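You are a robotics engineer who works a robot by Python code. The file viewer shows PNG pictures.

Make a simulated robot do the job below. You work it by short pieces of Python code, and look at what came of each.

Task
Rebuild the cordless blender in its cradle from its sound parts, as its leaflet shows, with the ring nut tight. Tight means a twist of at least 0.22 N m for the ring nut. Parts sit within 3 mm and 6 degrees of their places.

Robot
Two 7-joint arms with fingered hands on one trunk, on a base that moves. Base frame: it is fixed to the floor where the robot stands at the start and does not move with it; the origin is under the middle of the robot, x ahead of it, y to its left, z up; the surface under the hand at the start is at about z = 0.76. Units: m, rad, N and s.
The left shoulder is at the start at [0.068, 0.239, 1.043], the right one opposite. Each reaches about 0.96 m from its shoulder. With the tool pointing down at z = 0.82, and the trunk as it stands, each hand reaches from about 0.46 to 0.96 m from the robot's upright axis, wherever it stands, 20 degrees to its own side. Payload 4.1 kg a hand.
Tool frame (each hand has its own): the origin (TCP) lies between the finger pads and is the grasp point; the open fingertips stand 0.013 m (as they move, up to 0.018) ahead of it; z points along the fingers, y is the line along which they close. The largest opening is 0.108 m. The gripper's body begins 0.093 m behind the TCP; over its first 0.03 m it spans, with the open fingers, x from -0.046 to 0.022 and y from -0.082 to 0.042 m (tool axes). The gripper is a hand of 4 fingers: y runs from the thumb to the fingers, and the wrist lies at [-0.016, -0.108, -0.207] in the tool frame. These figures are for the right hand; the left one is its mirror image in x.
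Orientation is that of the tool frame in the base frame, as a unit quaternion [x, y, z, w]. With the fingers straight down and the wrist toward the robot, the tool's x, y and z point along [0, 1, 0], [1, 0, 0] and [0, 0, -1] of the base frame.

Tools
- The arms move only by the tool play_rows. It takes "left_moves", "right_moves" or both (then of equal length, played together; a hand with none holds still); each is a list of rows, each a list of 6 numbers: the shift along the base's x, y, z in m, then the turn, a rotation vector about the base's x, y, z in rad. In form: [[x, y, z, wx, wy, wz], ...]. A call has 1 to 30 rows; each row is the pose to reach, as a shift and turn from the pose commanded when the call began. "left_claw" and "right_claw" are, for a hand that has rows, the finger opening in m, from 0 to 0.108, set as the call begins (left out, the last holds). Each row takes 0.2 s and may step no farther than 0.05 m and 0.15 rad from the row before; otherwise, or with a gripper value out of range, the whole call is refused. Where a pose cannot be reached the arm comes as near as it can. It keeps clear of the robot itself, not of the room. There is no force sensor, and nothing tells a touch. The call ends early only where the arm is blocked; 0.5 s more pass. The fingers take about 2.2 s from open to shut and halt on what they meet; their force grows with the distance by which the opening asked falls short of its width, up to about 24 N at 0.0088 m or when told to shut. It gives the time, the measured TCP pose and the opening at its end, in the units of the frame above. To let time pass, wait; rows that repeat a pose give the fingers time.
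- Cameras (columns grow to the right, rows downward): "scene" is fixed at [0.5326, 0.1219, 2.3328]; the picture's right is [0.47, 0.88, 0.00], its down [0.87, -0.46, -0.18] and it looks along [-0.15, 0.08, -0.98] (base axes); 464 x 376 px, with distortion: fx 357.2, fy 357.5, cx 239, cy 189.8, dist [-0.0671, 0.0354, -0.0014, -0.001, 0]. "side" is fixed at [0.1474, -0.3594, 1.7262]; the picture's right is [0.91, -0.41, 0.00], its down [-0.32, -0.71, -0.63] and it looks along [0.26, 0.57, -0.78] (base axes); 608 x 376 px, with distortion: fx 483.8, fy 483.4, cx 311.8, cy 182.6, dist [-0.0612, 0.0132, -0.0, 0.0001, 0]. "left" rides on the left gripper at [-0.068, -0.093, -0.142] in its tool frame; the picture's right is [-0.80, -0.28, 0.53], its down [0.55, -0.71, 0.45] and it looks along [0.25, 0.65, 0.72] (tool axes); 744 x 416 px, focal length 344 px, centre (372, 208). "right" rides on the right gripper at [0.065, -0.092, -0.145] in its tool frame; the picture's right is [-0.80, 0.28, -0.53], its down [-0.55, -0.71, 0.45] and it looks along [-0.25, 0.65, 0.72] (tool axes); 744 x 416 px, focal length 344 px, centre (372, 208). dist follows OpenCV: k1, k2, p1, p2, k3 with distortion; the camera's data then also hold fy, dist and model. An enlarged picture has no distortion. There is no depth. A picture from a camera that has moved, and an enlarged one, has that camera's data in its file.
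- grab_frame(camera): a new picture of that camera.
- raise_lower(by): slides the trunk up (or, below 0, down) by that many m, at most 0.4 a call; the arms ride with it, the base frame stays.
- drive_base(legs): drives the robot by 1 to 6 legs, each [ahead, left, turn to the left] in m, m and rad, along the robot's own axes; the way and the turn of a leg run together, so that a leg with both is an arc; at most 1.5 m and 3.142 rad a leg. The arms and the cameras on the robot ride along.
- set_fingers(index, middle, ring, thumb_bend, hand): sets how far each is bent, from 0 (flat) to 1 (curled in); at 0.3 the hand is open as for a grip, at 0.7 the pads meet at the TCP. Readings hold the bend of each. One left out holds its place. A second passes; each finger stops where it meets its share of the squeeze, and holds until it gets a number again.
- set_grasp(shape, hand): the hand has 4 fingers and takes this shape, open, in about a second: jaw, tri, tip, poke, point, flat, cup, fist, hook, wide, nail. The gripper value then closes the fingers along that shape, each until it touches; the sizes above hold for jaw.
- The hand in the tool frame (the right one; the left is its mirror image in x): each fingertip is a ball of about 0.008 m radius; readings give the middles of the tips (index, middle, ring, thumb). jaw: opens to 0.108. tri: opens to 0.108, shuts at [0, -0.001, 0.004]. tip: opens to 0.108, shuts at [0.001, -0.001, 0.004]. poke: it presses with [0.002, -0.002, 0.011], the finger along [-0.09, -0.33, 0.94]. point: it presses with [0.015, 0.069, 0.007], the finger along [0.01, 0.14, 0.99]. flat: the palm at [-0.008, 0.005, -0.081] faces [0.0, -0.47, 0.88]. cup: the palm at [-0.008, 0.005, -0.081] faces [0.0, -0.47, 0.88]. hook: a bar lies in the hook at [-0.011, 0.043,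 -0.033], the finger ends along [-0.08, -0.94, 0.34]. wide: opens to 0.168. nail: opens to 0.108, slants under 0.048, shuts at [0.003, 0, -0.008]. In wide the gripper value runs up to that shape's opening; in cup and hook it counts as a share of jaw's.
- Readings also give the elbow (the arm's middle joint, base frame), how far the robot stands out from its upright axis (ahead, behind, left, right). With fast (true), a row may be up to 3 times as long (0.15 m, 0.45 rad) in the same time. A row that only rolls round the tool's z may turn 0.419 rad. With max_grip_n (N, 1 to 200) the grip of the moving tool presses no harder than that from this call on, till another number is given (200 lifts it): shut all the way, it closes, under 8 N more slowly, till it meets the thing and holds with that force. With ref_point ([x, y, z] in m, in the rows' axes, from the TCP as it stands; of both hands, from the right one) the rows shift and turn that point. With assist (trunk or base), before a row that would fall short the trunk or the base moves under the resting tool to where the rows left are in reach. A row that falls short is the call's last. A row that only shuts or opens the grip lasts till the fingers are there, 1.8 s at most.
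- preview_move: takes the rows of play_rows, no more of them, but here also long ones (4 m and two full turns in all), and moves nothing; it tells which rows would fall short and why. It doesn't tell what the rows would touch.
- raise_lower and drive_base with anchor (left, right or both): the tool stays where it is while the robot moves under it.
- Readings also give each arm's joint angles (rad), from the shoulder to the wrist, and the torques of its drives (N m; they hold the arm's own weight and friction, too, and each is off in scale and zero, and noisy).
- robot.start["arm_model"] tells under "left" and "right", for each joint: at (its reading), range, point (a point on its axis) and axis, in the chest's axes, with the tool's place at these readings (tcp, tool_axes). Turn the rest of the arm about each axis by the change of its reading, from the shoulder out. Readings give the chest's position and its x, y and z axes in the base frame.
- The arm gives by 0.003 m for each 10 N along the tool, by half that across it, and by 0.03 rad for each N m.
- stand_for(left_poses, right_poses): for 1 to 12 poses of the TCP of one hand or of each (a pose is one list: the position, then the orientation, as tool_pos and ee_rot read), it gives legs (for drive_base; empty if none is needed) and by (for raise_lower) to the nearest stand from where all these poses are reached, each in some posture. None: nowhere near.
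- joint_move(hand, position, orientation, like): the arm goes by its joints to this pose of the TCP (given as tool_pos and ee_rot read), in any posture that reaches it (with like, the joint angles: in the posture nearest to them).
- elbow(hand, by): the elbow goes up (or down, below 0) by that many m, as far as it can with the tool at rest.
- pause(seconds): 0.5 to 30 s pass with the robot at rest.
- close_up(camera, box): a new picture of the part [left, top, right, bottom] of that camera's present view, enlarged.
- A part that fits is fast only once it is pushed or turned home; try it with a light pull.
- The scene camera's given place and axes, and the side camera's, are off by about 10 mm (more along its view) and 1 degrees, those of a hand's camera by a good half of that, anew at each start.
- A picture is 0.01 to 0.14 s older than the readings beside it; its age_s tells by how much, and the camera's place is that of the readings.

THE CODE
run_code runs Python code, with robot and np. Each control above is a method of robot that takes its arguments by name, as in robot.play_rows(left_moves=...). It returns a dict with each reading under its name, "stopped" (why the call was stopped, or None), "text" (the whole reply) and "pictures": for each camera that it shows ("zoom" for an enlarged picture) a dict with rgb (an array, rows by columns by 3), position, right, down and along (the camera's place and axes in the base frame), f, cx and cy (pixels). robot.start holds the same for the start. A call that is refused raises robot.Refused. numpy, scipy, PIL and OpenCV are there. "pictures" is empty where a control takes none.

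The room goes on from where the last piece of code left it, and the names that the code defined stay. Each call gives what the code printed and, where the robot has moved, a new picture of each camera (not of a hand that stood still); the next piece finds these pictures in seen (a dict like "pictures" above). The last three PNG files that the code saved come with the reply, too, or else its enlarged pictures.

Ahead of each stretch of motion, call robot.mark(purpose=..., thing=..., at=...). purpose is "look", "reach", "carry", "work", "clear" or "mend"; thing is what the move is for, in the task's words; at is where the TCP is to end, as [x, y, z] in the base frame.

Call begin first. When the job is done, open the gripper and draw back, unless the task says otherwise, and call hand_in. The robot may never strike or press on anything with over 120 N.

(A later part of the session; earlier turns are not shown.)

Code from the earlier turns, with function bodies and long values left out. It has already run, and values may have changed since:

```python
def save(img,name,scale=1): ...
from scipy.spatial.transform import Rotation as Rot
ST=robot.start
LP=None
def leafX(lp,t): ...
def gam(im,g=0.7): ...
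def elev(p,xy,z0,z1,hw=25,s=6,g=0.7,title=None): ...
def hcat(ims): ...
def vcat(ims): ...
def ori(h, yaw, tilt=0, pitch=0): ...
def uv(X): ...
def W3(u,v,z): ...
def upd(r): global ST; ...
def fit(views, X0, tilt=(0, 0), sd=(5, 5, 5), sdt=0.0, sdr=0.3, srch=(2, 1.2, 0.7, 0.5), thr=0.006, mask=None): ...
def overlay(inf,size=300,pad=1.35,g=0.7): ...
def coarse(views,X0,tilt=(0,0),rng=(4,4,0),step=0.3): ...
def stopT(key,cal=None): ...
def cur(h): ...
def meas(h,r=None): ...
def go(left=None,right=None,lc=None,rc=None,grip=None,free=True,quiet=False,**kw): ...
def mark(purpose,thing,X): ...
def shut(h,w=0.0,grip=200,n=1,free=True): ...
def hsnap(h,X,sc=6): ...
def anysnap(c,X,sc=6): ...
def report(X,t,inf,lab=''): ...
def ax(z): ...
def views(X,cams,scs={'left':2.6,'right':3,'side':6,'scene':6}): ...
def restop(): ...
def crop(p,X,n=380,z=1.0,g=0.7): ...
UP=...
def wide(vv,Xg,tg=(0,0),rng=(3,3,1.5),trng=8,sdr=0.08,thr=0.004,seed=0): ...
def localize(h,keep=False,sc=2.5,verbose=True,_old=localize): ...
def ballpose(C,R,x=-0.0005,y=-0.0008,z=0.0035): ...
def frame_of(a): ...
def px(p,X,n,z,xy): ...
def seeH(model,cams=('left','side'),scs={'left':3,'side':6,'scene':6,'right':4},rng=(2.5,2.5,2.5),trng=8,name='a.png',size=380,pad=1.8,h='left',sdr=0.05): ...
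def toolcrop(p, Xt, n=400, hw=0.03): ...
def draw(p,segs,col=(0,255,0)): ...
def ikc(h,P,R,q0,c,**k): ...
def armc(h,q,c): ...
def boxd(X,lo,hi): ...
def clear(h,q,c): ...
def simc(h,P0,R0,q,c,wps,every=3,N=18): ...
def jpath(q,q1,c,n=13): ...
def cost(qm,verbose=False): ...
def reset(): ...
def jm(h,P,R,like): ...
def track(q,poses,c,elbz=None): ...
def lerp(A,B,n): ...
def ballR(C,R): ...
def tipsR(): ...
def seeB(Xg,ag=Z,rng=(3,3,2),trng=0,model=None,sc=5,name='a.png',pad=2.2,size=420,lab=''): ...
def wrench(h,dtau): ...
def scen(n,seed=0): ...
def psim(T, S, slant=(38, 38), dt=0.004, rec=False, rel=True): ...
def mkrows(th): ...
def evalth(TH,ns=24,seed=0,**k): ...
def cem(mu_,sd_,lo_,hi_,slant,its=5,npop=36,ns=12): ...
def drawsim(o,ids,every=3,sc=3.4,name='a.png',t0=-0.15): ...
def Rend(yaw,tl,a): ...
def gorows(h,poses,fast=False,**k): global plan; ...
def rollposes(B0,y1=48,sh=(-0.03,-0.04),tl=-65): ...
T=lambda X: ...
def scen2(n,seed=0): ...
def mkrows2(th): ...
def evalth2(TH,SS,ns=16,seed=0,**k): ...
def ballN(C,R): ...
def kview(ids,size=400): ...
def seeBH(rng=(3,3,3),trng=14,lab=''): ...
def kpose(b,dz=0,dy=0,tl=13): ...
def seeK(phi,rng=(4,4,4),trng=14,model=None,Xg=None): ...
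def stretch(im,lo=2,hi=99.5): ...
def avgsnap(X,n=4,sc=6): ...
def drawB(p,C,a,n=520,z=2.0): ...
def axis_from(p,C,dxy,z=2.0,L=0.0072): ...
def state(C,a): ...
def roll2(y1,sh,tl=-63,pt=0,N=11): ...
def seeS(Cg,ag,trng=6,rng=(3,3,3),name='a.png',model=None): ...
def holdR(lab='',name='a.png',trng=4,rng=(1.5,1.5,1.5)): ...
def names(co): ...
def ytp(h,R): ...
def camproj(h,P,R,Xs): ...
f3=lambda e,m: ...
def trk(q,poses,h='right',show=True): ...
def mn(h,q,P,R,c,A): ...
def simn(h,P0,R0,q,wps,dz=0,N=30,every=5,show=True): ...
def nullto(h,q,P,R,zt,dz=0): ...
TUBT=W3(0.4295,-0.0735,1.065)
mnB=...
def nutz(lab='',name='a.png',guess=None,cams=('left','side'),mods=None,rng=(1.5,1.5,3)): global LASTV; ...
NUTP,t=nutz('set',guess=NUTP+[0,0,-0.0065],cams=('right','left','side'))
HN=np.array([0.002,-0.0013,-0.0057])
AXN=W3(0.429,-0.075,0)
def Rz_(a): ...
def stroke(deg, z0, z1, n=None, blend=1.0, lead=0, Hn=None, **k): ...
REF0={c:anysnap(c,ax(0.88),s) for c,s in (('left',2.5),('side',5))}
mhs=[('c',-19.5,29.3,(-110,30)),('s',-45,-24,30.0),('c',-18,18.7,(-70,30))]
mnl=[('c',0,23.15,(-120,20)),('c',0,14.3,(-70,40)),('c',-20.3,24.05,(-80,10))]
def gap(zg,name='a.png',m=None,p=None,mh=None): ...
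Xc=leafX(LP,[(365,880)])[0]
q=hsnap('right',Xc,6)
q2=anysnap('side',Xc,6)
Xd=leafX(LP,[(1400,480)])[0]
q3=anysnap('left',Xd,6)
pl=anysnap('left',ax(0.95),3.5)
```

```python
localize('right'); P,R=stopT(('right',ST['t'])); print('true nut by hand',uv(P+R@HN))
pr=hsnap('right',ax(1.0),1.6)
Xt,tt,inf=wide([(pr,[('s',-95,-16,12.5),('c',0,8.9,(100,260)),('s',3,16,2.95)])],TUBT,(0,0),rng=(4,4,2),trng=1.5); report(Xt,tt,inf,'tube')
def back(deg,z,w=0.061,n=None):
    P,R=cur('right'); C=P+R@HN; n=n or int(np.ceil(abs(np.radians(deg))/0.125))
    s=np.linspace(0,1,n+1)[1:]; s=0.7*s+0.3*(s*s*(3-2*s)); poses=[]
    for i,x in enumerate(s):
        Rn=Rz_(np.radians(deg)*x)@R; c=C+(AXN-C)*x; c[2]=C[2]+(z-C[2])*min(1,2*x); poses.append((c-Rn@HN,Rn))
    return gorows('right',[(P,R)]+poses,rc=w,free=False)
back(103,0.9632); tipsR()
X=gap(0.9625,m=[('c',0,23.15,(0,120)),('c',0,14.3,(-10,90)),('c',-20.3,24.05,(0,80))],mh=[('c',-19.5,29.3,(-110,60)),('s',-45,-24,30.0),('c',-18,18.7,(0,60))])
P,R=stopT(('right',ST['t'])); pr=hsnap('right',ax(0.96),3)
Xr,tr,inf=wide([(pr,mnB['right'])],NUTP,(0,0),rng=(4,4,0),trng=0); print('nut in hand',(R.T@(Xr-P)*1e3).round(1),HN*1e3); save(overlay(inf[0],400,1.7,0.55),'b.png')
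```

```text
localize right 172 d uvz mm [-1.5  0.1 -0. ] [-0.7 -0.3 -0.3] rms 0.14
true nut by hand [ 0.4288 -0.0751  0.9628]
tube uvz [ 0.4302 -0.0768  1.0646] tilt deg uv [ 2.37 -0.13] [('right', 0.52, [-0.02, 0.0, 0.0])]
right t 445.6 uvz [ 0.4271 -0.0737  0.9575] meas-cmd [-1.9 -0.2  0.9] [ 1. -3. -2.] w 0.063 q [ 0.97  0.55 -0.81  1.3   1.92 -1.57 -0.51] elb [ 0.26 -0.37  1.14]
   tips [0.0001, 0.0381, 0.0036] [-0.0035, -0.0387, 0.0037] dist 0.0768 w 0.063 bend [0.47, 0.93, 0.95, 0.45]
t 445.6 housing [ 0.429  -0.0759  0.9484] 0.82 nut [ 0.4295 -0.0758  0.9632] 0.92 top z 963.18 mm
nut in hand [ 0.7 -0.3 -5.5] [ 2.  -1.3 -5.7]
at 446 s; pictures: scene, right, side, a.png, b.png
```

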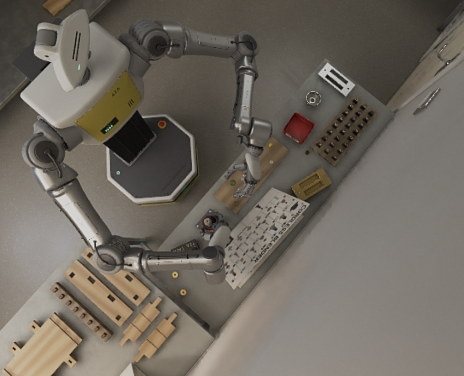

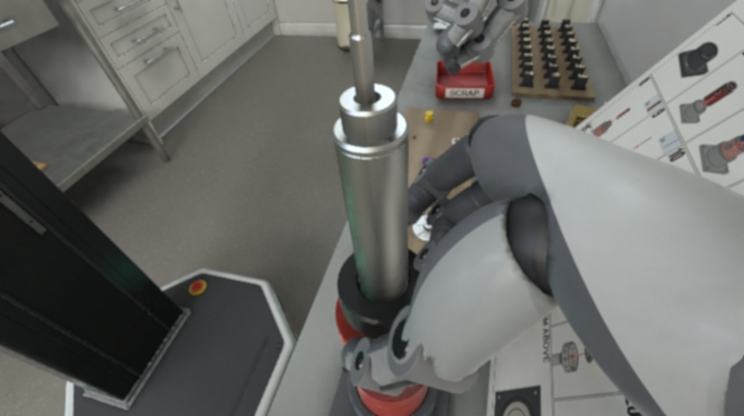

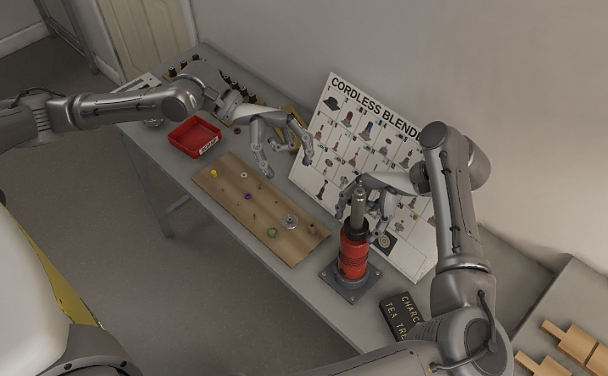

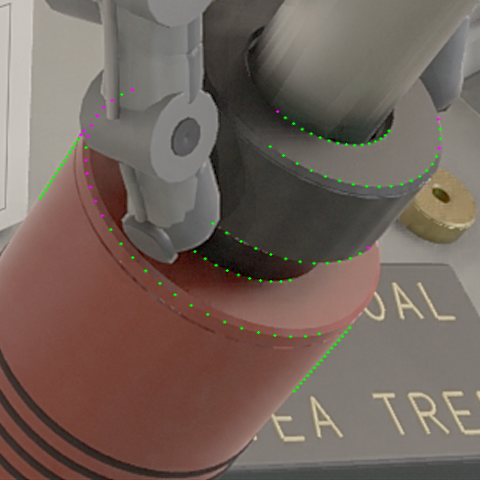

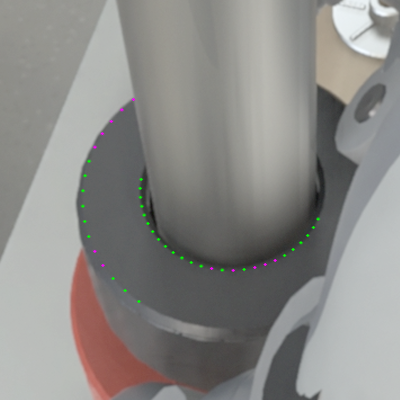

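```python
CS=W3(0.430,-0.0748,0); CE=W3(0.4288,-0.0739,0)
def stroke(deg,z0,z1,n=None,lead=1,**k):
    P,R=cur('right'); C=P+R@HN; n=n or int(np.ceil(abs(np.radians(deg))/0.12))
    s=np.linspace(0,1,n+1)[1:]; s=0.6*s+0.4*(s*s*(3-2*s)); poses=[]; y0=ytp('right',R)[0]
    for i,x in enumerate(s):
        Rn=Rz_(np.radians(deg)*x)@R; f=np.clip((88-(y0+deg*x))/103,0,1); w=min(1,(i+1)/2); c=(1-w)*C+w*(CS+(CE-CS)*f+[0,0,z0+(z1-z0)*x]); poses.append((c-Rn@HN,Rn))
    r=gorows('right',[(P,R)]*lead+poses,free=False,**k); tipsR(); print('   tq',ST['right_joint torques'],ytp('right',cur('right')[1]),r['stopped']); return r
def back(deg,z,w=0.060,n=None):
    P,R=cur('right'); C=P+R@HN; n=n or int(np.ceil(abs(np.radians(deg))/0.13))
    s=np.linspace(0,1,n+1)[1:]; s=0.72*s+0.28*(s*s*(3-2*s)); poses=[]
    for i,x in enumerate(s):
        Rn=Rz_(np.radians(deg)*x)@R; c=C+(CS-C)*x; c[2]=C[2]+(z-C[2])*min(1,2*x); poses.append((c-Rn@HN,Rn))
    return gorows('right',[(P,R)]+poses,rc=w,free=False)
mgA=dict(m=[('c',0,23.15,(0,120)),('c',0,14.3,(-10,90)),('c',-20.3,24.05,(0,80))],mh=[('c',-19.5,29.3,(-110,60)),('s',-45,-24,30.0),('c',-18,18.7,(0,60))])
shut('right',0.0,12,n=1,free=False); tipsR()
stroke(-103,0.9615,0.9608,lead=0)
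X=gap(0.9628,name='b.png')
back(103,0.963); X=gap(0.9628,**mgA)
```

```text
right t 447.5 uvz [ 0.4271 -0.0737  0.9575] meas-cmd [-2.1 -0.1  0.7] [ 3. -0. -3.] w 0.042 q [ 0.97  0.55 -0.8   1.3   1.92 -1.57 -0.51] elb [ 0.27 -0.36  1.14]
   tips [0.0, 0.0265, 0.0043] [-0.0022, -0.0318, 0.0029] dist 0.0583 w 0.042 bend [0.56, 0.97, 0.98, 0.53]
right t 450.9 uvz [ 0.4305 -0.0724  0.9551] meas-cmd [ 0.3 -1.7  2.2] [5. 0. 1.] w 0.0418 q [ 0.31  0.51 -0.7   2.16  0.16 -1.22  1.52] elb [ 0.07 -0.41  0.98]
   tips [0.0, 0.0265, 0.0043] [-0.0022, -0.0318, 0.0029] dist 0.0583 w 0.0418 bend [0.56, 1.0, 1.0, 0.54]
   tq [10.48, 4.55, 4.04, 7.66, -0.62, 0.25, -0.22] (-15, 38, 0) None
t 450.9 housing [ 0.4286 -0.0761  0.9484] 0.79 nut [ 0.4288 -0.076   0.9628] 0.62 top z 962.80 mm
right t 455.4 uvz [ 0.4281 -0.0735  0.9573] meas-cmd [-0.2 -1.2  0.5] [ 4. -2. -6.] w 0.0629 q [ 1.    0.56 -0.85  1.29  1.96 -1.54 -0.53] elb [ 0.27 -0.37  1.15]
t 455.4 housing [ 0.4291 -0.0761  0.9484] 0.79 nut [ 0.4295 -0.0759  0.9627] 0.88 top z 962.71 mm
at 455 s; pictures: scene, side, b.png, a.png
```

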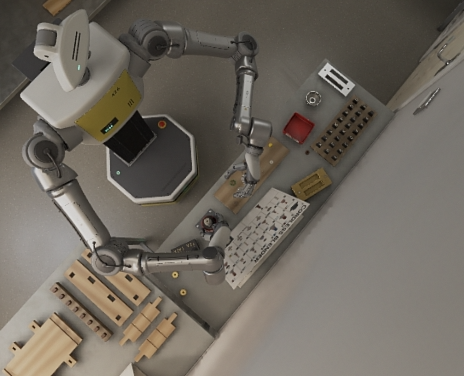

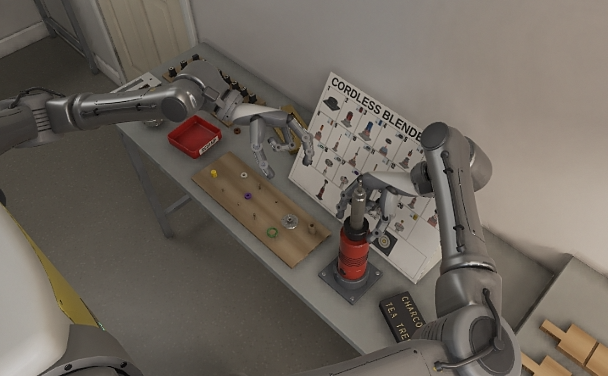

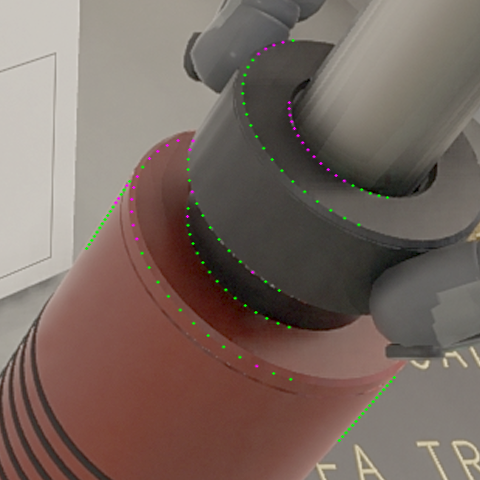

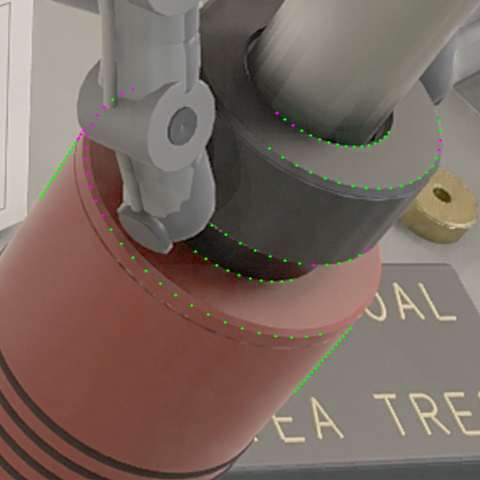

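```python
NZ=0.96271; NLOG=[]
def twist():
    P,R=cur('right'); Pm,Rm,rd,cm=meas('right'); return Rot.from_matrix(Rm@R.T).as_rotvec()[2]*1e3
def cycle(deg,grip=12,press=0.0015):
    global NZ
    shut('right',0.0,grip,n=1,free=False); p0=avgsnap(ax(NZ),2)
    stroke(-deg,NZ-press,NZ-press-0.0006,lead=0); tw=twist(); tq=np.array(ST['right_joint torques']); p1=avgsnap(ax(NZ),2)
    X=gap(NZ-0.0005,name=None); NLOG.append(dict(t=ST['t'],z=X[2],tw=tw,tq=tq,p0=p0,p1=p1,f=ST['right_fingertips'])); print('   twist mrad %.1f'%tw)
    return X[2],tw
zprev=0.96280
for k,deg in enumerate((110,120,120)):
    z,tw=cycle(deg); dzs=zprev-z; zprev=z
    if tw>7 or dzs<0.00015: print('STOP',dzs,tw); break
    back(120,NZ-0.0003); NZ=gap(NZ-0.0005,name=None,**mgA)[2]
save(vcat([hcat([crop(l[k],ax(0.9625),300,0.45,0.5) for l in NLOG]) for k in('p0','p1')]),'a.png')
```

```text
right t 457.3 uvz [ 0.4281 -0.0735  0.9573] meas-cmd [-1.  -1.2  0.9] [ 4.  0. -4.] w 0.0389 q [ 1.    0.56 -0.85  1.29  1.96 -1.54 -0.53] elb [ 0.27 -0.37  1.15]
right t 461.1 uvz [ 0.4307 -0.0726  0.9549] meas-cmd [-0.7 -2.1  2. ] [ 0. -4. -1.] w 0.0397 q [ 0.32  0.5  -0.76  2.16  0.02 -1.3   1.66] elb [ 0.07 -0.4   0.98]
   tips [0.0007, 0.0262, 0.0052] [-0.0028, -0.032, 0.0025] dist 0.0582 w 0.0397 bend [0.56, 1.0, 1.0, 0.55]
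   tq [9.86, 4.0, 3.48, 8.11, -0.45, 0.14, -0.23] (-22, 38, 0) None
t 461.1 housing [ 0.428  -0.0758  0.9484] 0.78 nut [ 0.4281 -0.0757  0.9622] 0.79 top z 962.16 mm
   twist mrad -0.8
right t 466.1 uvz [ 0.4279 -0.0738  0.9567] meas-cmd [ 0.2 -1.3 -0.7] [ 2.  2. -4.] w 0.0626 q [ 1.08  0.51 -0.94  1.15  2.01 -1.64 -0.7 ] elb [ 0.29 -0.34  1.17]
t 466.1 housing [ 0.4288 -0.0762  0.9484] 0.75 nut [ 0.4293 -0.076   0.962 ] 0.86 top z 961.99 mm
right t 467.8 uvz [ 0.4279 -0.0738  0.9567] meas-cmd [ 0.3 -1.7 -0.8] [ 0.  1. -4.] w 0.0443 q [ 1.08  0.51 -0.94  1.15  2.01 -1.64 -0.69] elb [ 0.29 -0.34  1.17]
right t 471.9 uvz [ 0.4307 -0.0726  0.9542] meas-cmd [-0.9 -2.   1.6] [-3.  1. -4.] w 0.0415 q [ 0.36  0.55 -0.81  2.16  0.03 -1.29  1.74] elb [ 0.08 -0.42  0.99]
   tips [0.0005, 0.0276, 0.0047] [-0.0018, -0.0302, 0.0031] dist 0.0578 w 0.0415 bend [0.55, 1.0, 1.0, 0.55]
   tq [12.54, 4.57, 6.29, 9.15, -1.12, 0.67, -0.13] (-22, 38, 0) None
t 471.9 housing [ 0.4294 -0.075   0.9484] 0.73 nut [ 0.4297 -0.0749  0.9616] 0.77 top z 961.64 mm
   twist mrad -3.7
right t 476.9 uvz [ 0.4279 -0.0738  0.956 ] meas-cmd [-1.1 -0.2  1.3] [ 7.  5. -0.] w 0.0622 q [ 1.11  0.52 -0.99  1.14  2.06 -1.62 -0.72] elb [ 0.29 -0.34  1.18]
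t 476.9 housing [ 0.4292 -0.0749  0.9484] 0.75 nut [ 0.4298 -0.0747  0.9614] 0.86 top z 961.35 mm
right t 478.8 uvz [ 0.4279 -0.0738  0.956 ] meas-cmd [-1.2 -0.7  1.1] [ 5.  4. -1.] w 0.0409 q [ 1.11  0.52 -0.99  1.14  2.06 -1.62 -0.71] elb [ 0.29 -0.34  1.18]
right t 482.9 uvz [ 0.4307 -0.0726  0.9535] meas-cmd [-1.1 -0.6  2.6] [ 2.  2. -0.] w 0.0427 q [ 0.39  0.6  -0.87  2.16  0.04 -1.27  1.81] elb [ 0.09 -0.43  1.01]
   tips [0.0005, 0.0279, 0.0037] [-0.0022, -0.0288, 0.0029] dist 0.0567 w 0.0427 bend [0.54, 1.0, 1.0, 0.55]
   tq [11.6, 5.04, 4.94, 7.01, -0.71, 0.29, -0.22] (-22, 38, 0) None
t 482.9 housing [ 0.4294 -0.0746  0.9484] 0.68 nut [ 0.4298 -0.0744  0.9609] 0.80 top z 960.94 mm
   twist mrad -0.1
right t 488.0 uvz [ 0.4279 -0.0738  0.9553] meas-cmd [-1.4 -0.9  1.2] [ 2. -4.  3.] w 0.0617 q [ 1.14  0.54 -1.06  1.15  2.11 -1.58 -0.73] elb [ 0.29 -0.34  1.19]
t 488.0 housing [ 0.4292 -0.0749  0.9484] 0.76 nut [ 0.4297 -0.0748  0.9607] 0.92 top z 960.74 mm
at 488 s; pictures: scene, right, side, a.png
```

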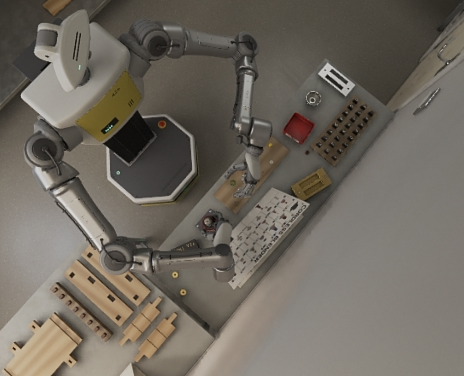

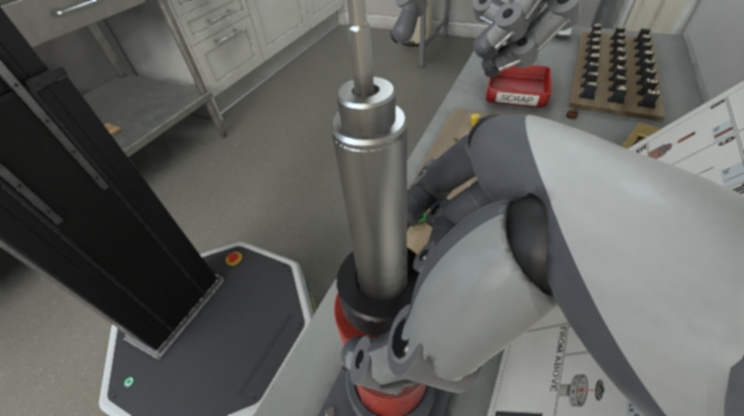

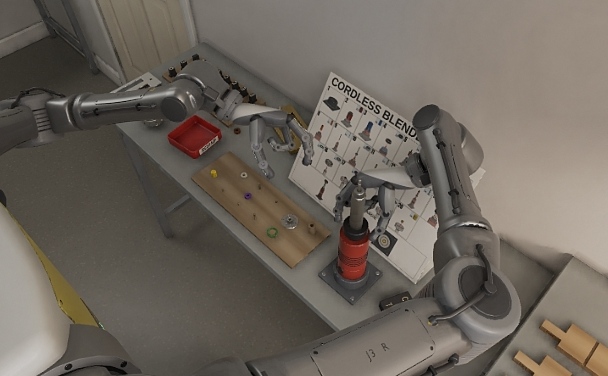

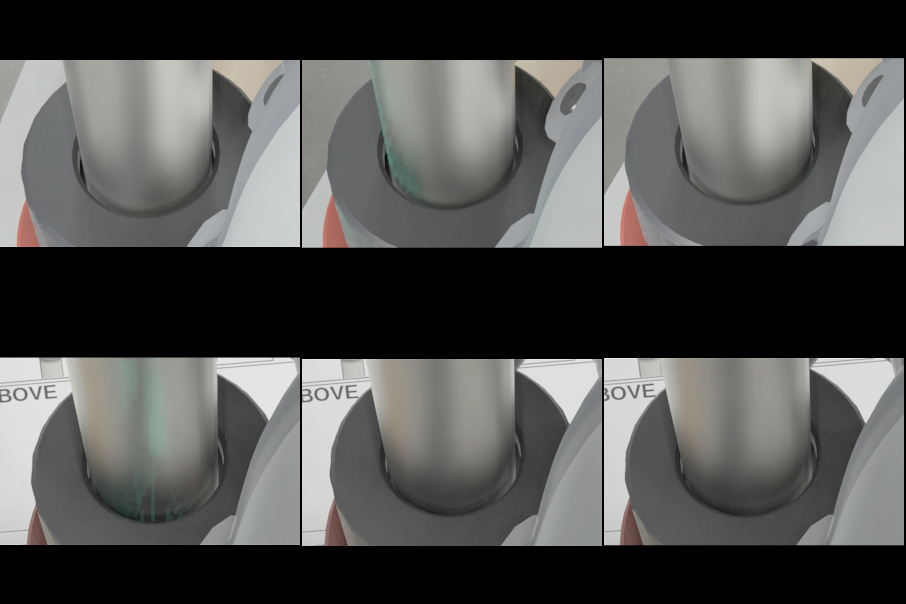

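```python
def run(nc,grip=12):
    global NZ,zprev
    for k in range(nc):
        z,tw=cycle(120,grip); dzs=zprev-z; zprev=z
        if tw>7 or dzs<0.0003: print('STOP',dzs,tw); return True
        back(120,NZ-0.0004); NZ=gap(NZ-0.0006,name=None,**mgA)[2]
    return False
n0=len(NLOG); stopped=run(3)
save(vcat([hcat([crop(l[k],ax(0.961),300,0.45,0.5)[55:250] for l in NLOG[n0:]]) for k in('p0','p1')]),'a.png')
```

```text
right t 489.9 uvz [ 0.4279 -0.0738  0.9553] meas-cmd [-1.5 -1.1  0.8] [ 0. -3.  1.] w 0.0419 q [ 1.14  0.54 -1.06  1.15  2.11 -1.57 -0.73] elb [ 0.29 -0.34  1.19]
right t 493.9 uvz [ 0.4307 -0.0726  0.9529] meas-cmd [-0.4 -0.6  2.3] [ 5. -0. -2.] w 0.0414 q [ 0.44  0.66 -0.94  2.16  0.04 -1.24  1.9 ] elb [ 0.1  -0.44  1.02]
   tips [0.0013, 0.0284, 0.0038] [-0.0014, -0.0286, 0.0018] dist 0.0570 w 0.0414 bend [0.55, 1.0, 1.0, 0.55]
   tq [11.26, 6.57, 6.11, 5.98, -0.71, -0.29, -0.17] (-22, 38, 0) None
t 493.9 housing [ 0.4294 -0.0765  0.9484] 0.74 nut [ 0.4296 -0.0762  0.9606] 0.73 top z 960.59 mm
   twist mrad -2.4
right t 499.1 uvz [ 0.4279 -0.0738  0.9546] meas-cmd [-1.1 -0.9  0.9] [ 5. -1.  0.] w 0.0626 q [ 1.17  0.55 -1.13  1.14  2.16 -1.54 -0.76] elb [ 0.29 -0.34  1.2 ]
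t 499.1 housing [ 0.4293 -0.0751  0.9484] 0.76 nut [ 0.4298 -0.0749  0.9601] 0.92 top z 960.08 mm
right t 500.6 uvz [ 0.4279 -0.0738  0.9546] meas-cmd [-0.9 -0.9  1.1] [ 3. -2. -1.] w 0.0426 q [ 1.17  0.55 -1.13  1.14  2.16 -1.54 -0.76] elb [ 0.29 -0.34  1.2 ]
right t 505.0 uvz [ 0.4307 -0.0726  0.9522] meas-cmd [ 0.1 -0.4  1.8] [ 0. -4. -2.] w 0.0402 q [ 0.48  0.7  -0.99  2.17  0.04 -1.24  1.96] elb [ 0.12 -0.46  1.03]
   tips [0.0005, 0.0269, 0.0042] [-0.0032, -0.0302, 0.0027] dist 0.0571 w 0.0402 bend [0.55, 1.0, 1.0, 0.55]
   tq [12.1, 6.13, 5.8, 6.11, -0.75, -0.22, -0.31] (-22, 38, 0) None
t 505.0 housing [ 0.4289 -0.0765  0.9484] 0.78 nut [ 0.429  -0.0762  0.9599] 0.75 top z 959.88 mm
   twist mrad -1.9
right t 510.1 uvz [ 0.4279 -0.0738  0.9539] meas-cmd [-1.1 -0.4  0.6] [ 5.  2. -4.] w 0.0633 q [ 1.18  0.55 -1.15  1.13  2.19 -1.53 -0.77] elb [ 0.3  -0.34  1.21]
t 510.1 housing [ 0.4291 -0.0755  0.9484] 0.72 nut [ 0.4296 -0.0754  0.9593] 0.92 top z 959.33 mm
right t 511.6 uvz [ 0.4279 -0.0738  0.9539] meas-cmd [-1.1 -0.4  0.5] [ 3.  1. -5.] w 0.041 q [ 1.18  0.55 -1.15  1.13  2.19 -1.53 -0.77] elb [ 0.3  -0.34  1.21]
right t 515.8 uvz [ 0.4307 -0.0726  0.9515] meas-cmd [-0.1 -3.1  1.8] [ 3. -1. -1.] w 0.0393 q [ 0.51  0.73 -1.03  2.16  0.04 -1.22  2.01] elb [ 0.12 -0.46  1.04]
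   tips [-0.0001, 0.0249, 0.0046] [-0.0026, -0.0317, 0.0041] dist 0.0566 w 0.0393 bend [0.56, 1.0, 1.0, 0.54]
   tq [11.82, 6.22, 5.23, 6.18, -0.66, -0.06, -0.19] (-22, 38, 0) None
t 515.8 housing [ 0.4298 -0.0778  0.9484] 0.73 nut [ 0.4298 -0.0775  0.9572] 0.79 top z 957.25 mm
   twist mrad -1.0
right t 521.0 uvz [ 0.4279 -0.0738  0.9532] meas-cmd [-0.3  0.3  0. ] [ 1.  4. -2.] w 0.0627 q [ 1.21  0.55 -1.21  1.11  2.23 -1.52 -0.79] elb [ 0.3  -0.33  1.21]
t 521.0 housing [ 0.429  -0.0757  0.9484] 0.78 nut [ 0.4295 -0.0755  0.9588] 0.92 top z 958.76 mm
at 521 s; pictures: scene, right, side, a.png
```

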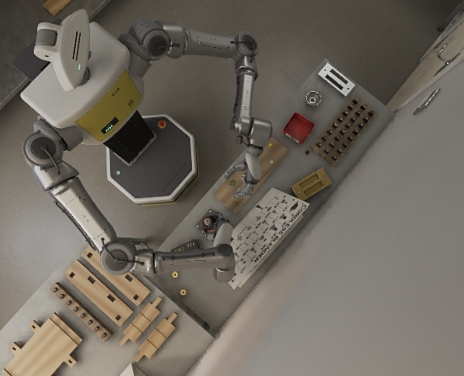

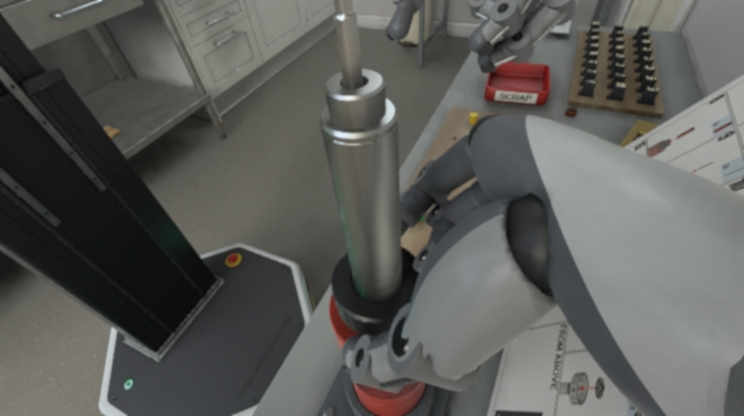

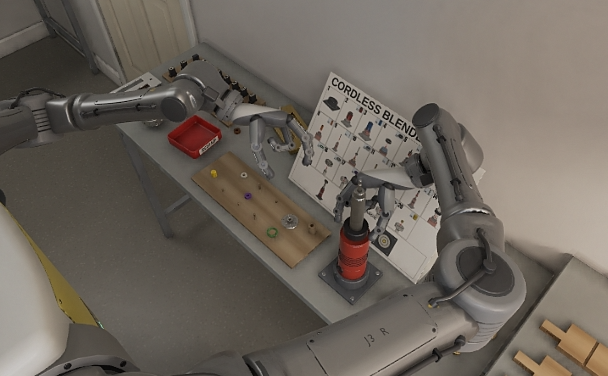

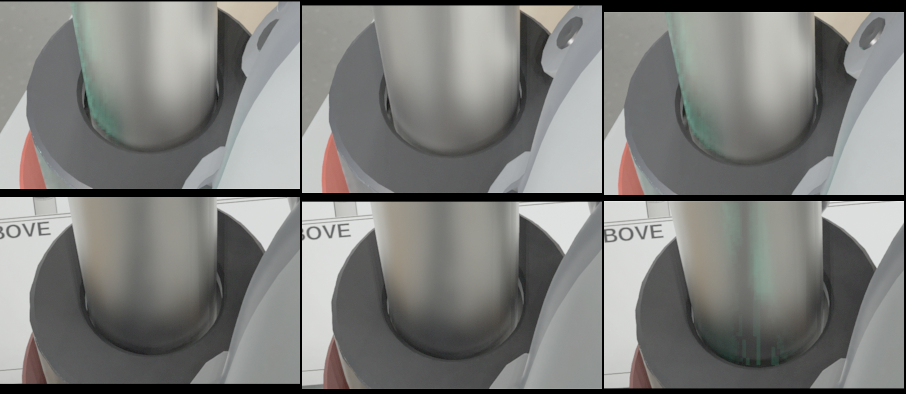

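```python
def stackchk(name='a.png'):
    vs=views(ax(1.03),('side','left','scene'),{'left':2.2,'side':5,'scene':6})
    m={'side':[('s',-80,-16,12.45),('c',0,8.7,(-110,110)),('s',3,16,2.95)],'left':[('s',-80,-16,12.5),('s',3,16,2.95),('s',-8,-1.5,8.9)],'scene':[('c',0,8.6,'all')]}
    X,t,inf=wide([(vs[c],m[c]) for c in vs],TUBT,(0,0),rng=(4,4,1),trng=2); report(X,t,inf,'tube top')
    if name: save(hcat([overlay(i,400,1.3,0.6) for i in inf]),name)
    return X,t
def inh():
    P,R=stopT(('right',ST['t'])); pr=hsnap('right',ax(NZ),3)
    Xr,tr,inf=wide([(pr,mnB['right'])],ax(NZ),(0,0),rng=(5,5,0),trng=0); e=Xr-(P+R@HN); print('nut - grip centre (uv mm)',(uv(e)*1e3).round(1),'inl %.2f'%inf[0]['frac']); return e
stackchk(); e=inh()
```

```text
tube top uvz [ 0.4293 -0.0745  1.0649] tilt deg uv [-0.25 -0.08] [('side', 0.82, [0.07, 0.16, 0.12]), ('left', 0.91, [-0.01, 0.02, 0.02]), ('scene', 0.63, [0.14])]
nut - grip centre (uv mm) [-2.2  0.4 -0.2] inl 0.74
at 521 s; pictures: a.png
```

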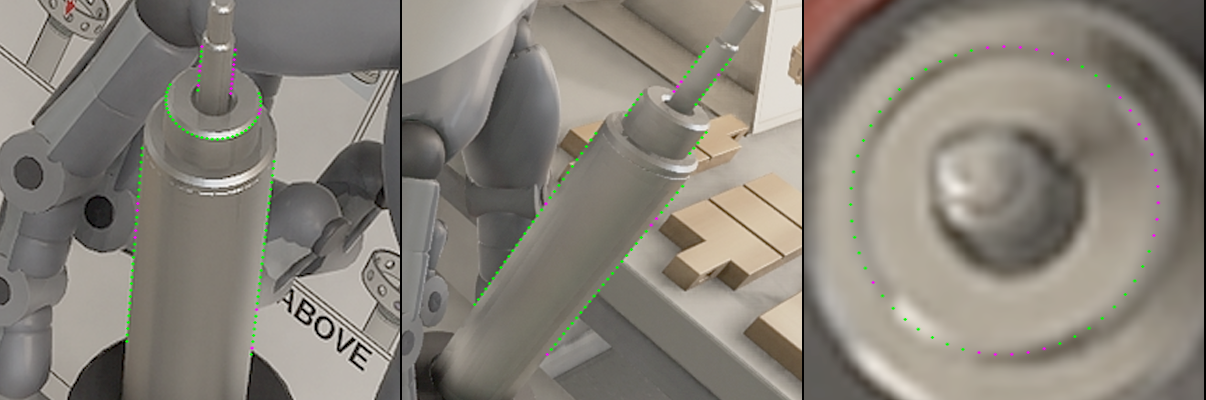

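```python
def cycle(deg,grip=12,press=0.0013):
    e=inh(); e[2]=0; e=e*0.8 if np.linalg.norm(e)>0.0012 else e*0
    P,R=cur('right'); go(right=[(P+e,R)],rc=0.0,grip=grip,free=False,quiet=True)
    if np.linalg.norm(e)>0: shut('right',0.0,grip,n=1,free=False)
    f0=np.array(ST['right_fingertips']); p0=avgsnap(ax(NZ),2)
    stroke(-deg,NZ-press,NZ-press-0.0006,lead=0); tw=twist(); tq=np.array(ST['right_joint torques']); p1=avgsnap(ax(NZ),2)
    X=gap(NZ-0.0005,name=None); NLOG.append(dict(t=ST['t'],z=X[2],tw=tw,tq=tq,p0=p0,p1=p1,f=ST['right_fingertips'],f0=f0)); print('   twist mrad %.1f'%tw,'tip shift',((np.array(ST['right_fingertips'])-f0)[[0,3]]*1e3).round(1).tolist())
    return X[2],tw
def run(nc,grip=12):
    global NZ,zprev
    for k in range(nc):
        z,tw=cycle(120,grip)
        if tw>5: print('STOP twist',tw); return True
        back(120,NZ-0.0005); z=gap(NZ-0.0006,name=None,**mgA)[2]; dzs=NZ-z; NZ=z
        if dzs<0.0004: print('STOP sink',dzs); return True
    return False
n0=len(NLOG); stopped=run(3)
save(vcat([hcat([crop(l[k],ax(0.958),300,0.45,0.5)[55:250] for l in NLOG[n0:]]) for k in('p0','p1')]),'a.png')
```

```text
nut - grip centre (uv mm) [-2.2  0.4 -0.2] inl 0.76
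right t 522.6 uvz [ 0.4262 -0.0735  0.9532] meas-cmd [ 0.2 -0.4 -1. ] [-2.  3. -2.] w 0.0403 q [ 1.21  0.55 -1.21  1.12  2.23 -1.51 -0.79] elb [ 0.3  -0.34  1.21]
right t 526.9 uvz [ 0.4307 -0.0726  0.9511] meas-cmd [ 1.7 -1.6  1.5] [ 2. -1.  2.] w 0.0392 q [ 0.56  0.77 -1.1   2.16  0.04 -1.2   2.08] elb [ 0.13 -0.47  1.06]
   tips [-0.0002, 0.0257, 0.0038] [-0.0026, -0.0327, 0.003] dist 0.0584 w 0.0392 bend [0.57, 1.0, 1.0, 0.55]
   tq [12.89, 6.14, 6.59, 6.22, -0.63, 0.14, -0.28] (-22, 38, 0) None
t 526.9 housing [ 0.4282 -0.0788  0.9484] 0.71 nut [ 0.4282 -0.0786  0.9566] 0.68 top z 956.60 mm
   twist mrad 1.6 tip shift [[-1.4, 0.7, -1.5], [0.0, 0.0, 0.0]]
right t 532.3 uvz [ 0.4279 -0.0738  0.9525] meas-cmd [-1.3 -1.7  0.8] [ 4. -2.  1.] w 0.0622 q [ 1.53  0.48 -2.37  0.95  0.09  1.35  1.61] elb [ 0.32 -0.29  1.3 ]
t 532.3 housing [ 0.4288 -0.0762  0.9484] 0.74 nut [ 0.4293 -0.076   0.9581] 0.92 top z 958.07 mm
nut - grip centre (uv mm) [-1.7  2.3 -0.9] inl 0.76
right t 533.8 uvz [ 0.4266 -0.072   0.9525] meas-cmd [-0.5 -1.8  0.2] [ 3. -2.  0.] w 0.0426 q [ 1.52  0.49 -2.33  0.94  0.05  1.35  1.63] elb [ 0.32 -0.29  1.3 ]
right t 537.9 uvz [ 0.4307 -0.0726  0.9504] meas-cmd [ 1.1 -2.2  1.5] [ 2. -0.  0.] w 0.0401 q [ 0.89  0.92 -1.52  2.16  0.   -1.12  2.49] elb [ 0.2  -0.49  1.17]
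   tips [0.0012, 0.0256, 0.0035] [-0.0038, -0.0324, 0.0028] dist 0.0580 w 0.0401 bend [0.56, 1.0, 1.0, 0.55]
   tq [14.6, 7.28, 6.6, 4.18, -0.56, -0.53, -0.24] (-22, 38, 0) None
t 537.9 housing [ 0.4295 -0.078   0.9484] 0.79 nut [ 0.4296 -0.0778  0.9561] 0.73 top z 956.08 mm
   twist mrad 0.0 tip shift [[0.3, 0.0, -0.4], [0.0, 0.0, 0.0]]
right t 543.0 uvz [ 0.4279 -0.0738  0.9518] meas-cmd [-0.9 -0.1  1.5] [ 6. -2.  0.] w 0.0633 q [ 1.46  0.51 -2.18  0.91 -0.09  1.37  1.7 ] elb [ 0.32 -0.3   1.28]
t 543.0 housing [ 0.4287 -0.0759  0.9484] 0.72 nut [ 0.4292 -0.0758  0.9576] 0.96 top z 957.64 mm
nut - grip centre (uv mm) [-1.5  1.1 -1.4] inl 0.74
right t 544.6 uvz [ 0.4267 -0.0729  0.9518] meas-cmd [-0.3 -0.8  0.4] [ 5. -1.  0.] w 0.0413 q [ 1.46  0.51 -2.18  0.9  -0.09  1.37  1.7 ] elb [ 0.32 -0.31  1.28]
right t 548.7 uvz [ 0.4307 -0.0726  0.95  ] meas-cmd [ 0.3 -1.8  1.3] [-0. -2. -1.] w 0.0392 q [ 0.96  0.93 -1.6   2.17 -0.01 -1.12  2.57] elb [ 0.21 -0.49  1.19]
   tips [0.0008, 0.0248, 0.005] [-0.003, -0.032, 0.0025] dist 0.0568 w 0.0392 bend [0.56, 1.0, 1.0, 0.55]
   tq [13.83, 6.8, 6.49, 4.25, -0.38, 0.01, -0.28] (-22, 38, 0) None
t 548.7 housing [ 0.4286 -0.0774  0.9484] 0.82 nut [ 0.4286 -0.0772  0.956 ] 0.82 top z 955.97 mm
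   twist mrad -0.9 tip shift [[0.2, -0.5, 1.4], [0.0, 0.0, 0.0]]
right t 554.0 uvz [ 0.4279 -0.0738  0.9514] meas-cmd [-1.  -0.9  1.3] [-2. -3.  0.] w 0.0627 q [ 1.46  0.51 -2.19  0.9  -0.09  1.37  1.71] elb [ 0.32 -0.3   1.28]
t 554.0 housing [ 0.4279 -0.0758  0.9484] 0.78 nut [ 0.4285 -0.0756  0.9577] 0.92 top z 957.71 mm
STOP sink -6.886285674001513e-05
at 554 s; pictures: scene, side, a.png
```

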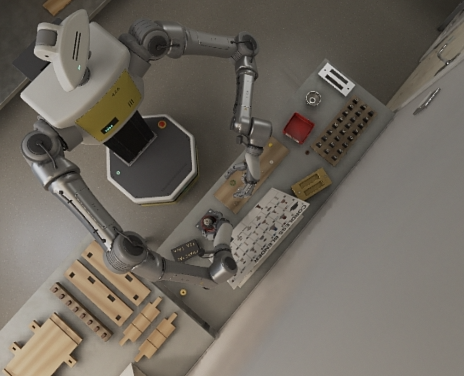

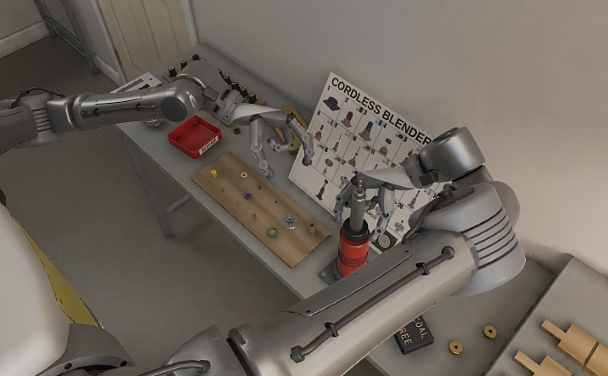

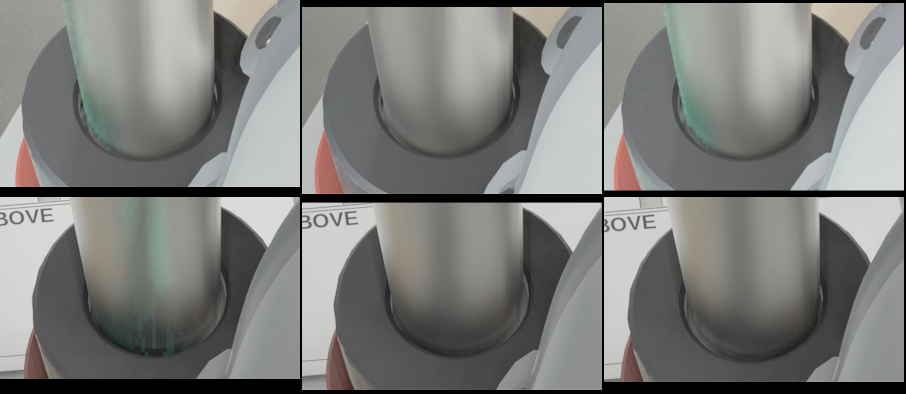

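```python
pl=anysnap('left',ax(0.88),2.5); psd=anysnap('side',ax(0.88),5); pr=hsnap('right',ax(0.82),3)
save(vcat([hcat([gam(REF0['left']['rgb'],0.6),gam(pl['rgb'],0.6)]),hcat([gam(REF0['side']['rgb'],0.6),gam(psd['rgb'],0.6)])]),'a.png'); save(gam(pr['rgb'],0.6),'b.png')
```

```text
at 554 s; pictures: a.png, b.png
```

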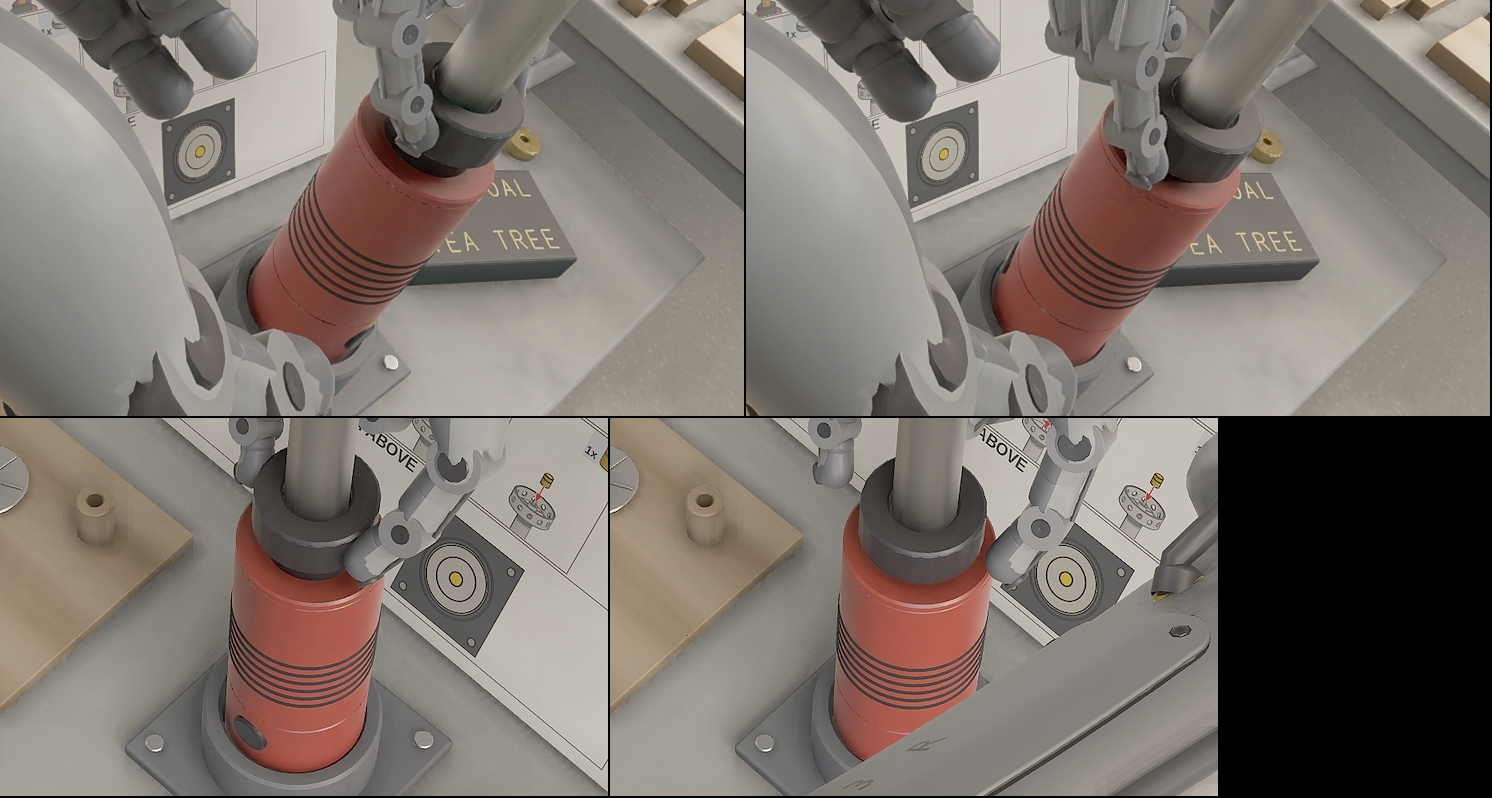

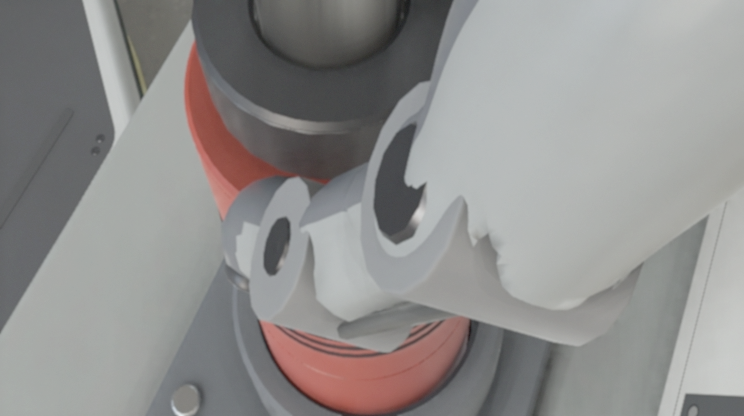

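```python
RH=ori('left',-5,82); PH=ballpose(ax(0.897),RH,x=0.0,y=-0.0005,z=0.003)
wps=[(PH+W3(0.006,0.125,0.04),ori('left',-10,72)),(PH+W3(0.005,0.06,0.008),RH),(PH,RH)]
_=simn('left',*cur('left'),ST['left_joint angles'],wps,every=5)
mark('reach','housing',PH)
upd(robot.set_grasp(shape='jaw',hand='left')); restop()
go(left=wps,lc=0.084,grip=200,vmax=0.03,v0=0.008,v1=0.003,rnd=0.02,acc=0.008)
print(ST['left_fingertips']); localize('left')
P,R=stopT(('left',ST['t'])); print('axis in tool',(R.T@(ax(0.897)-P)*1e3).round(1))
vs=views(ax(0.91),('left','right','scene'),{'left':2,'right':1.6,'scene':6}); save(hcat([gam(vs[c]['rgb'],0.6) for c in vs]),'a.png')
```

```text
[0.416 0.076 1.   ] (-18, 57, 0) m0.46 [ 0.42  0.81 -0.6   2.05  1.28 -0.71  0.82] elb [0.09 0.49 1.06] fore [0.32 0.25 1.12] wr [0.37 0.28 1.1 ] leaf 0.139 top 0.698
[0.428 0.063 0.963] (-13, 66, 0) m0.57 [ 0.36  0.72 -0.6   1.94  1.34 -0.59  0.74] elb [0.08 0.46 1.03] fore [0.32 0.24 1.07] wr [0.37 0.28 1.03] leaf 0.109 top 0.676
[0.436 0.034 0.928] (-9, 75, 0) m0.69 [ 0.31  0.6  -0.61  1.82  1.45 -0.46  0.62] elb [0.06 0.43 1.  ] fore [0.32 0.22 1.01] wr [0.36 0.25 0.97] leaf 0.083 top 0.643
[ 0.435 -0.015  0.906] (-5, 82, 0) m0.78 [ 0.28  0.46 -0.63  1.73  1.48 -0.36  0.53] elb [0.06 0.38 0.97] fore [0.32 0.18 0.97] wr [0.35 0.2  0.92] leaf 0.070 top 0.592
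[ 0.432 -0.052  0.9  ] (-5, 82, 0) m0.78 [ 0.28  0.38 -0.66  1.71  1.36 -0.33  0.6 ] elb [0.06 0.35 0.96] fore [0.31 0.14 0.96] wr [0.34 0.16 0.91] leaf 0.068 top 0.552
[ 0.43  -0.072  0.897] (-5, 82, 0) m0.73 [ 0.28  0.33 -0.67  1.69  1.29 -0.33  0.63] elb [0.06 0.33 0.95] fore [0.31 0.12 0.96] wr [0.34 0.14 0.91] leaf 0.068 top 0.531
left t 557.6 uvz [ 0.4284 -0.0723  0.897 ] meas-cmd [-1.9 -0.  -0.5] [-0.  2.  3.] w 0.0838 q [ 0.27  0.32 -0.67  1.7   1.24 -0.34  0.66] elb [0.05 0.33 0.95]
[[-0.0075, 0.049, 0.0048], [0.0098, 0.0498, 0.004], [0.0269, 0.0511, -0.0006], [0.0055, -0.0487, 0.0033]]
localize left 37 d uvz mm [ 1.2 -0.   0.6] [-0.4 -0.4  1.4] rms 0.23
axis in tool [0.2 0.  2.9]
at 558 s; pictures: scene, left, side, a.png
```

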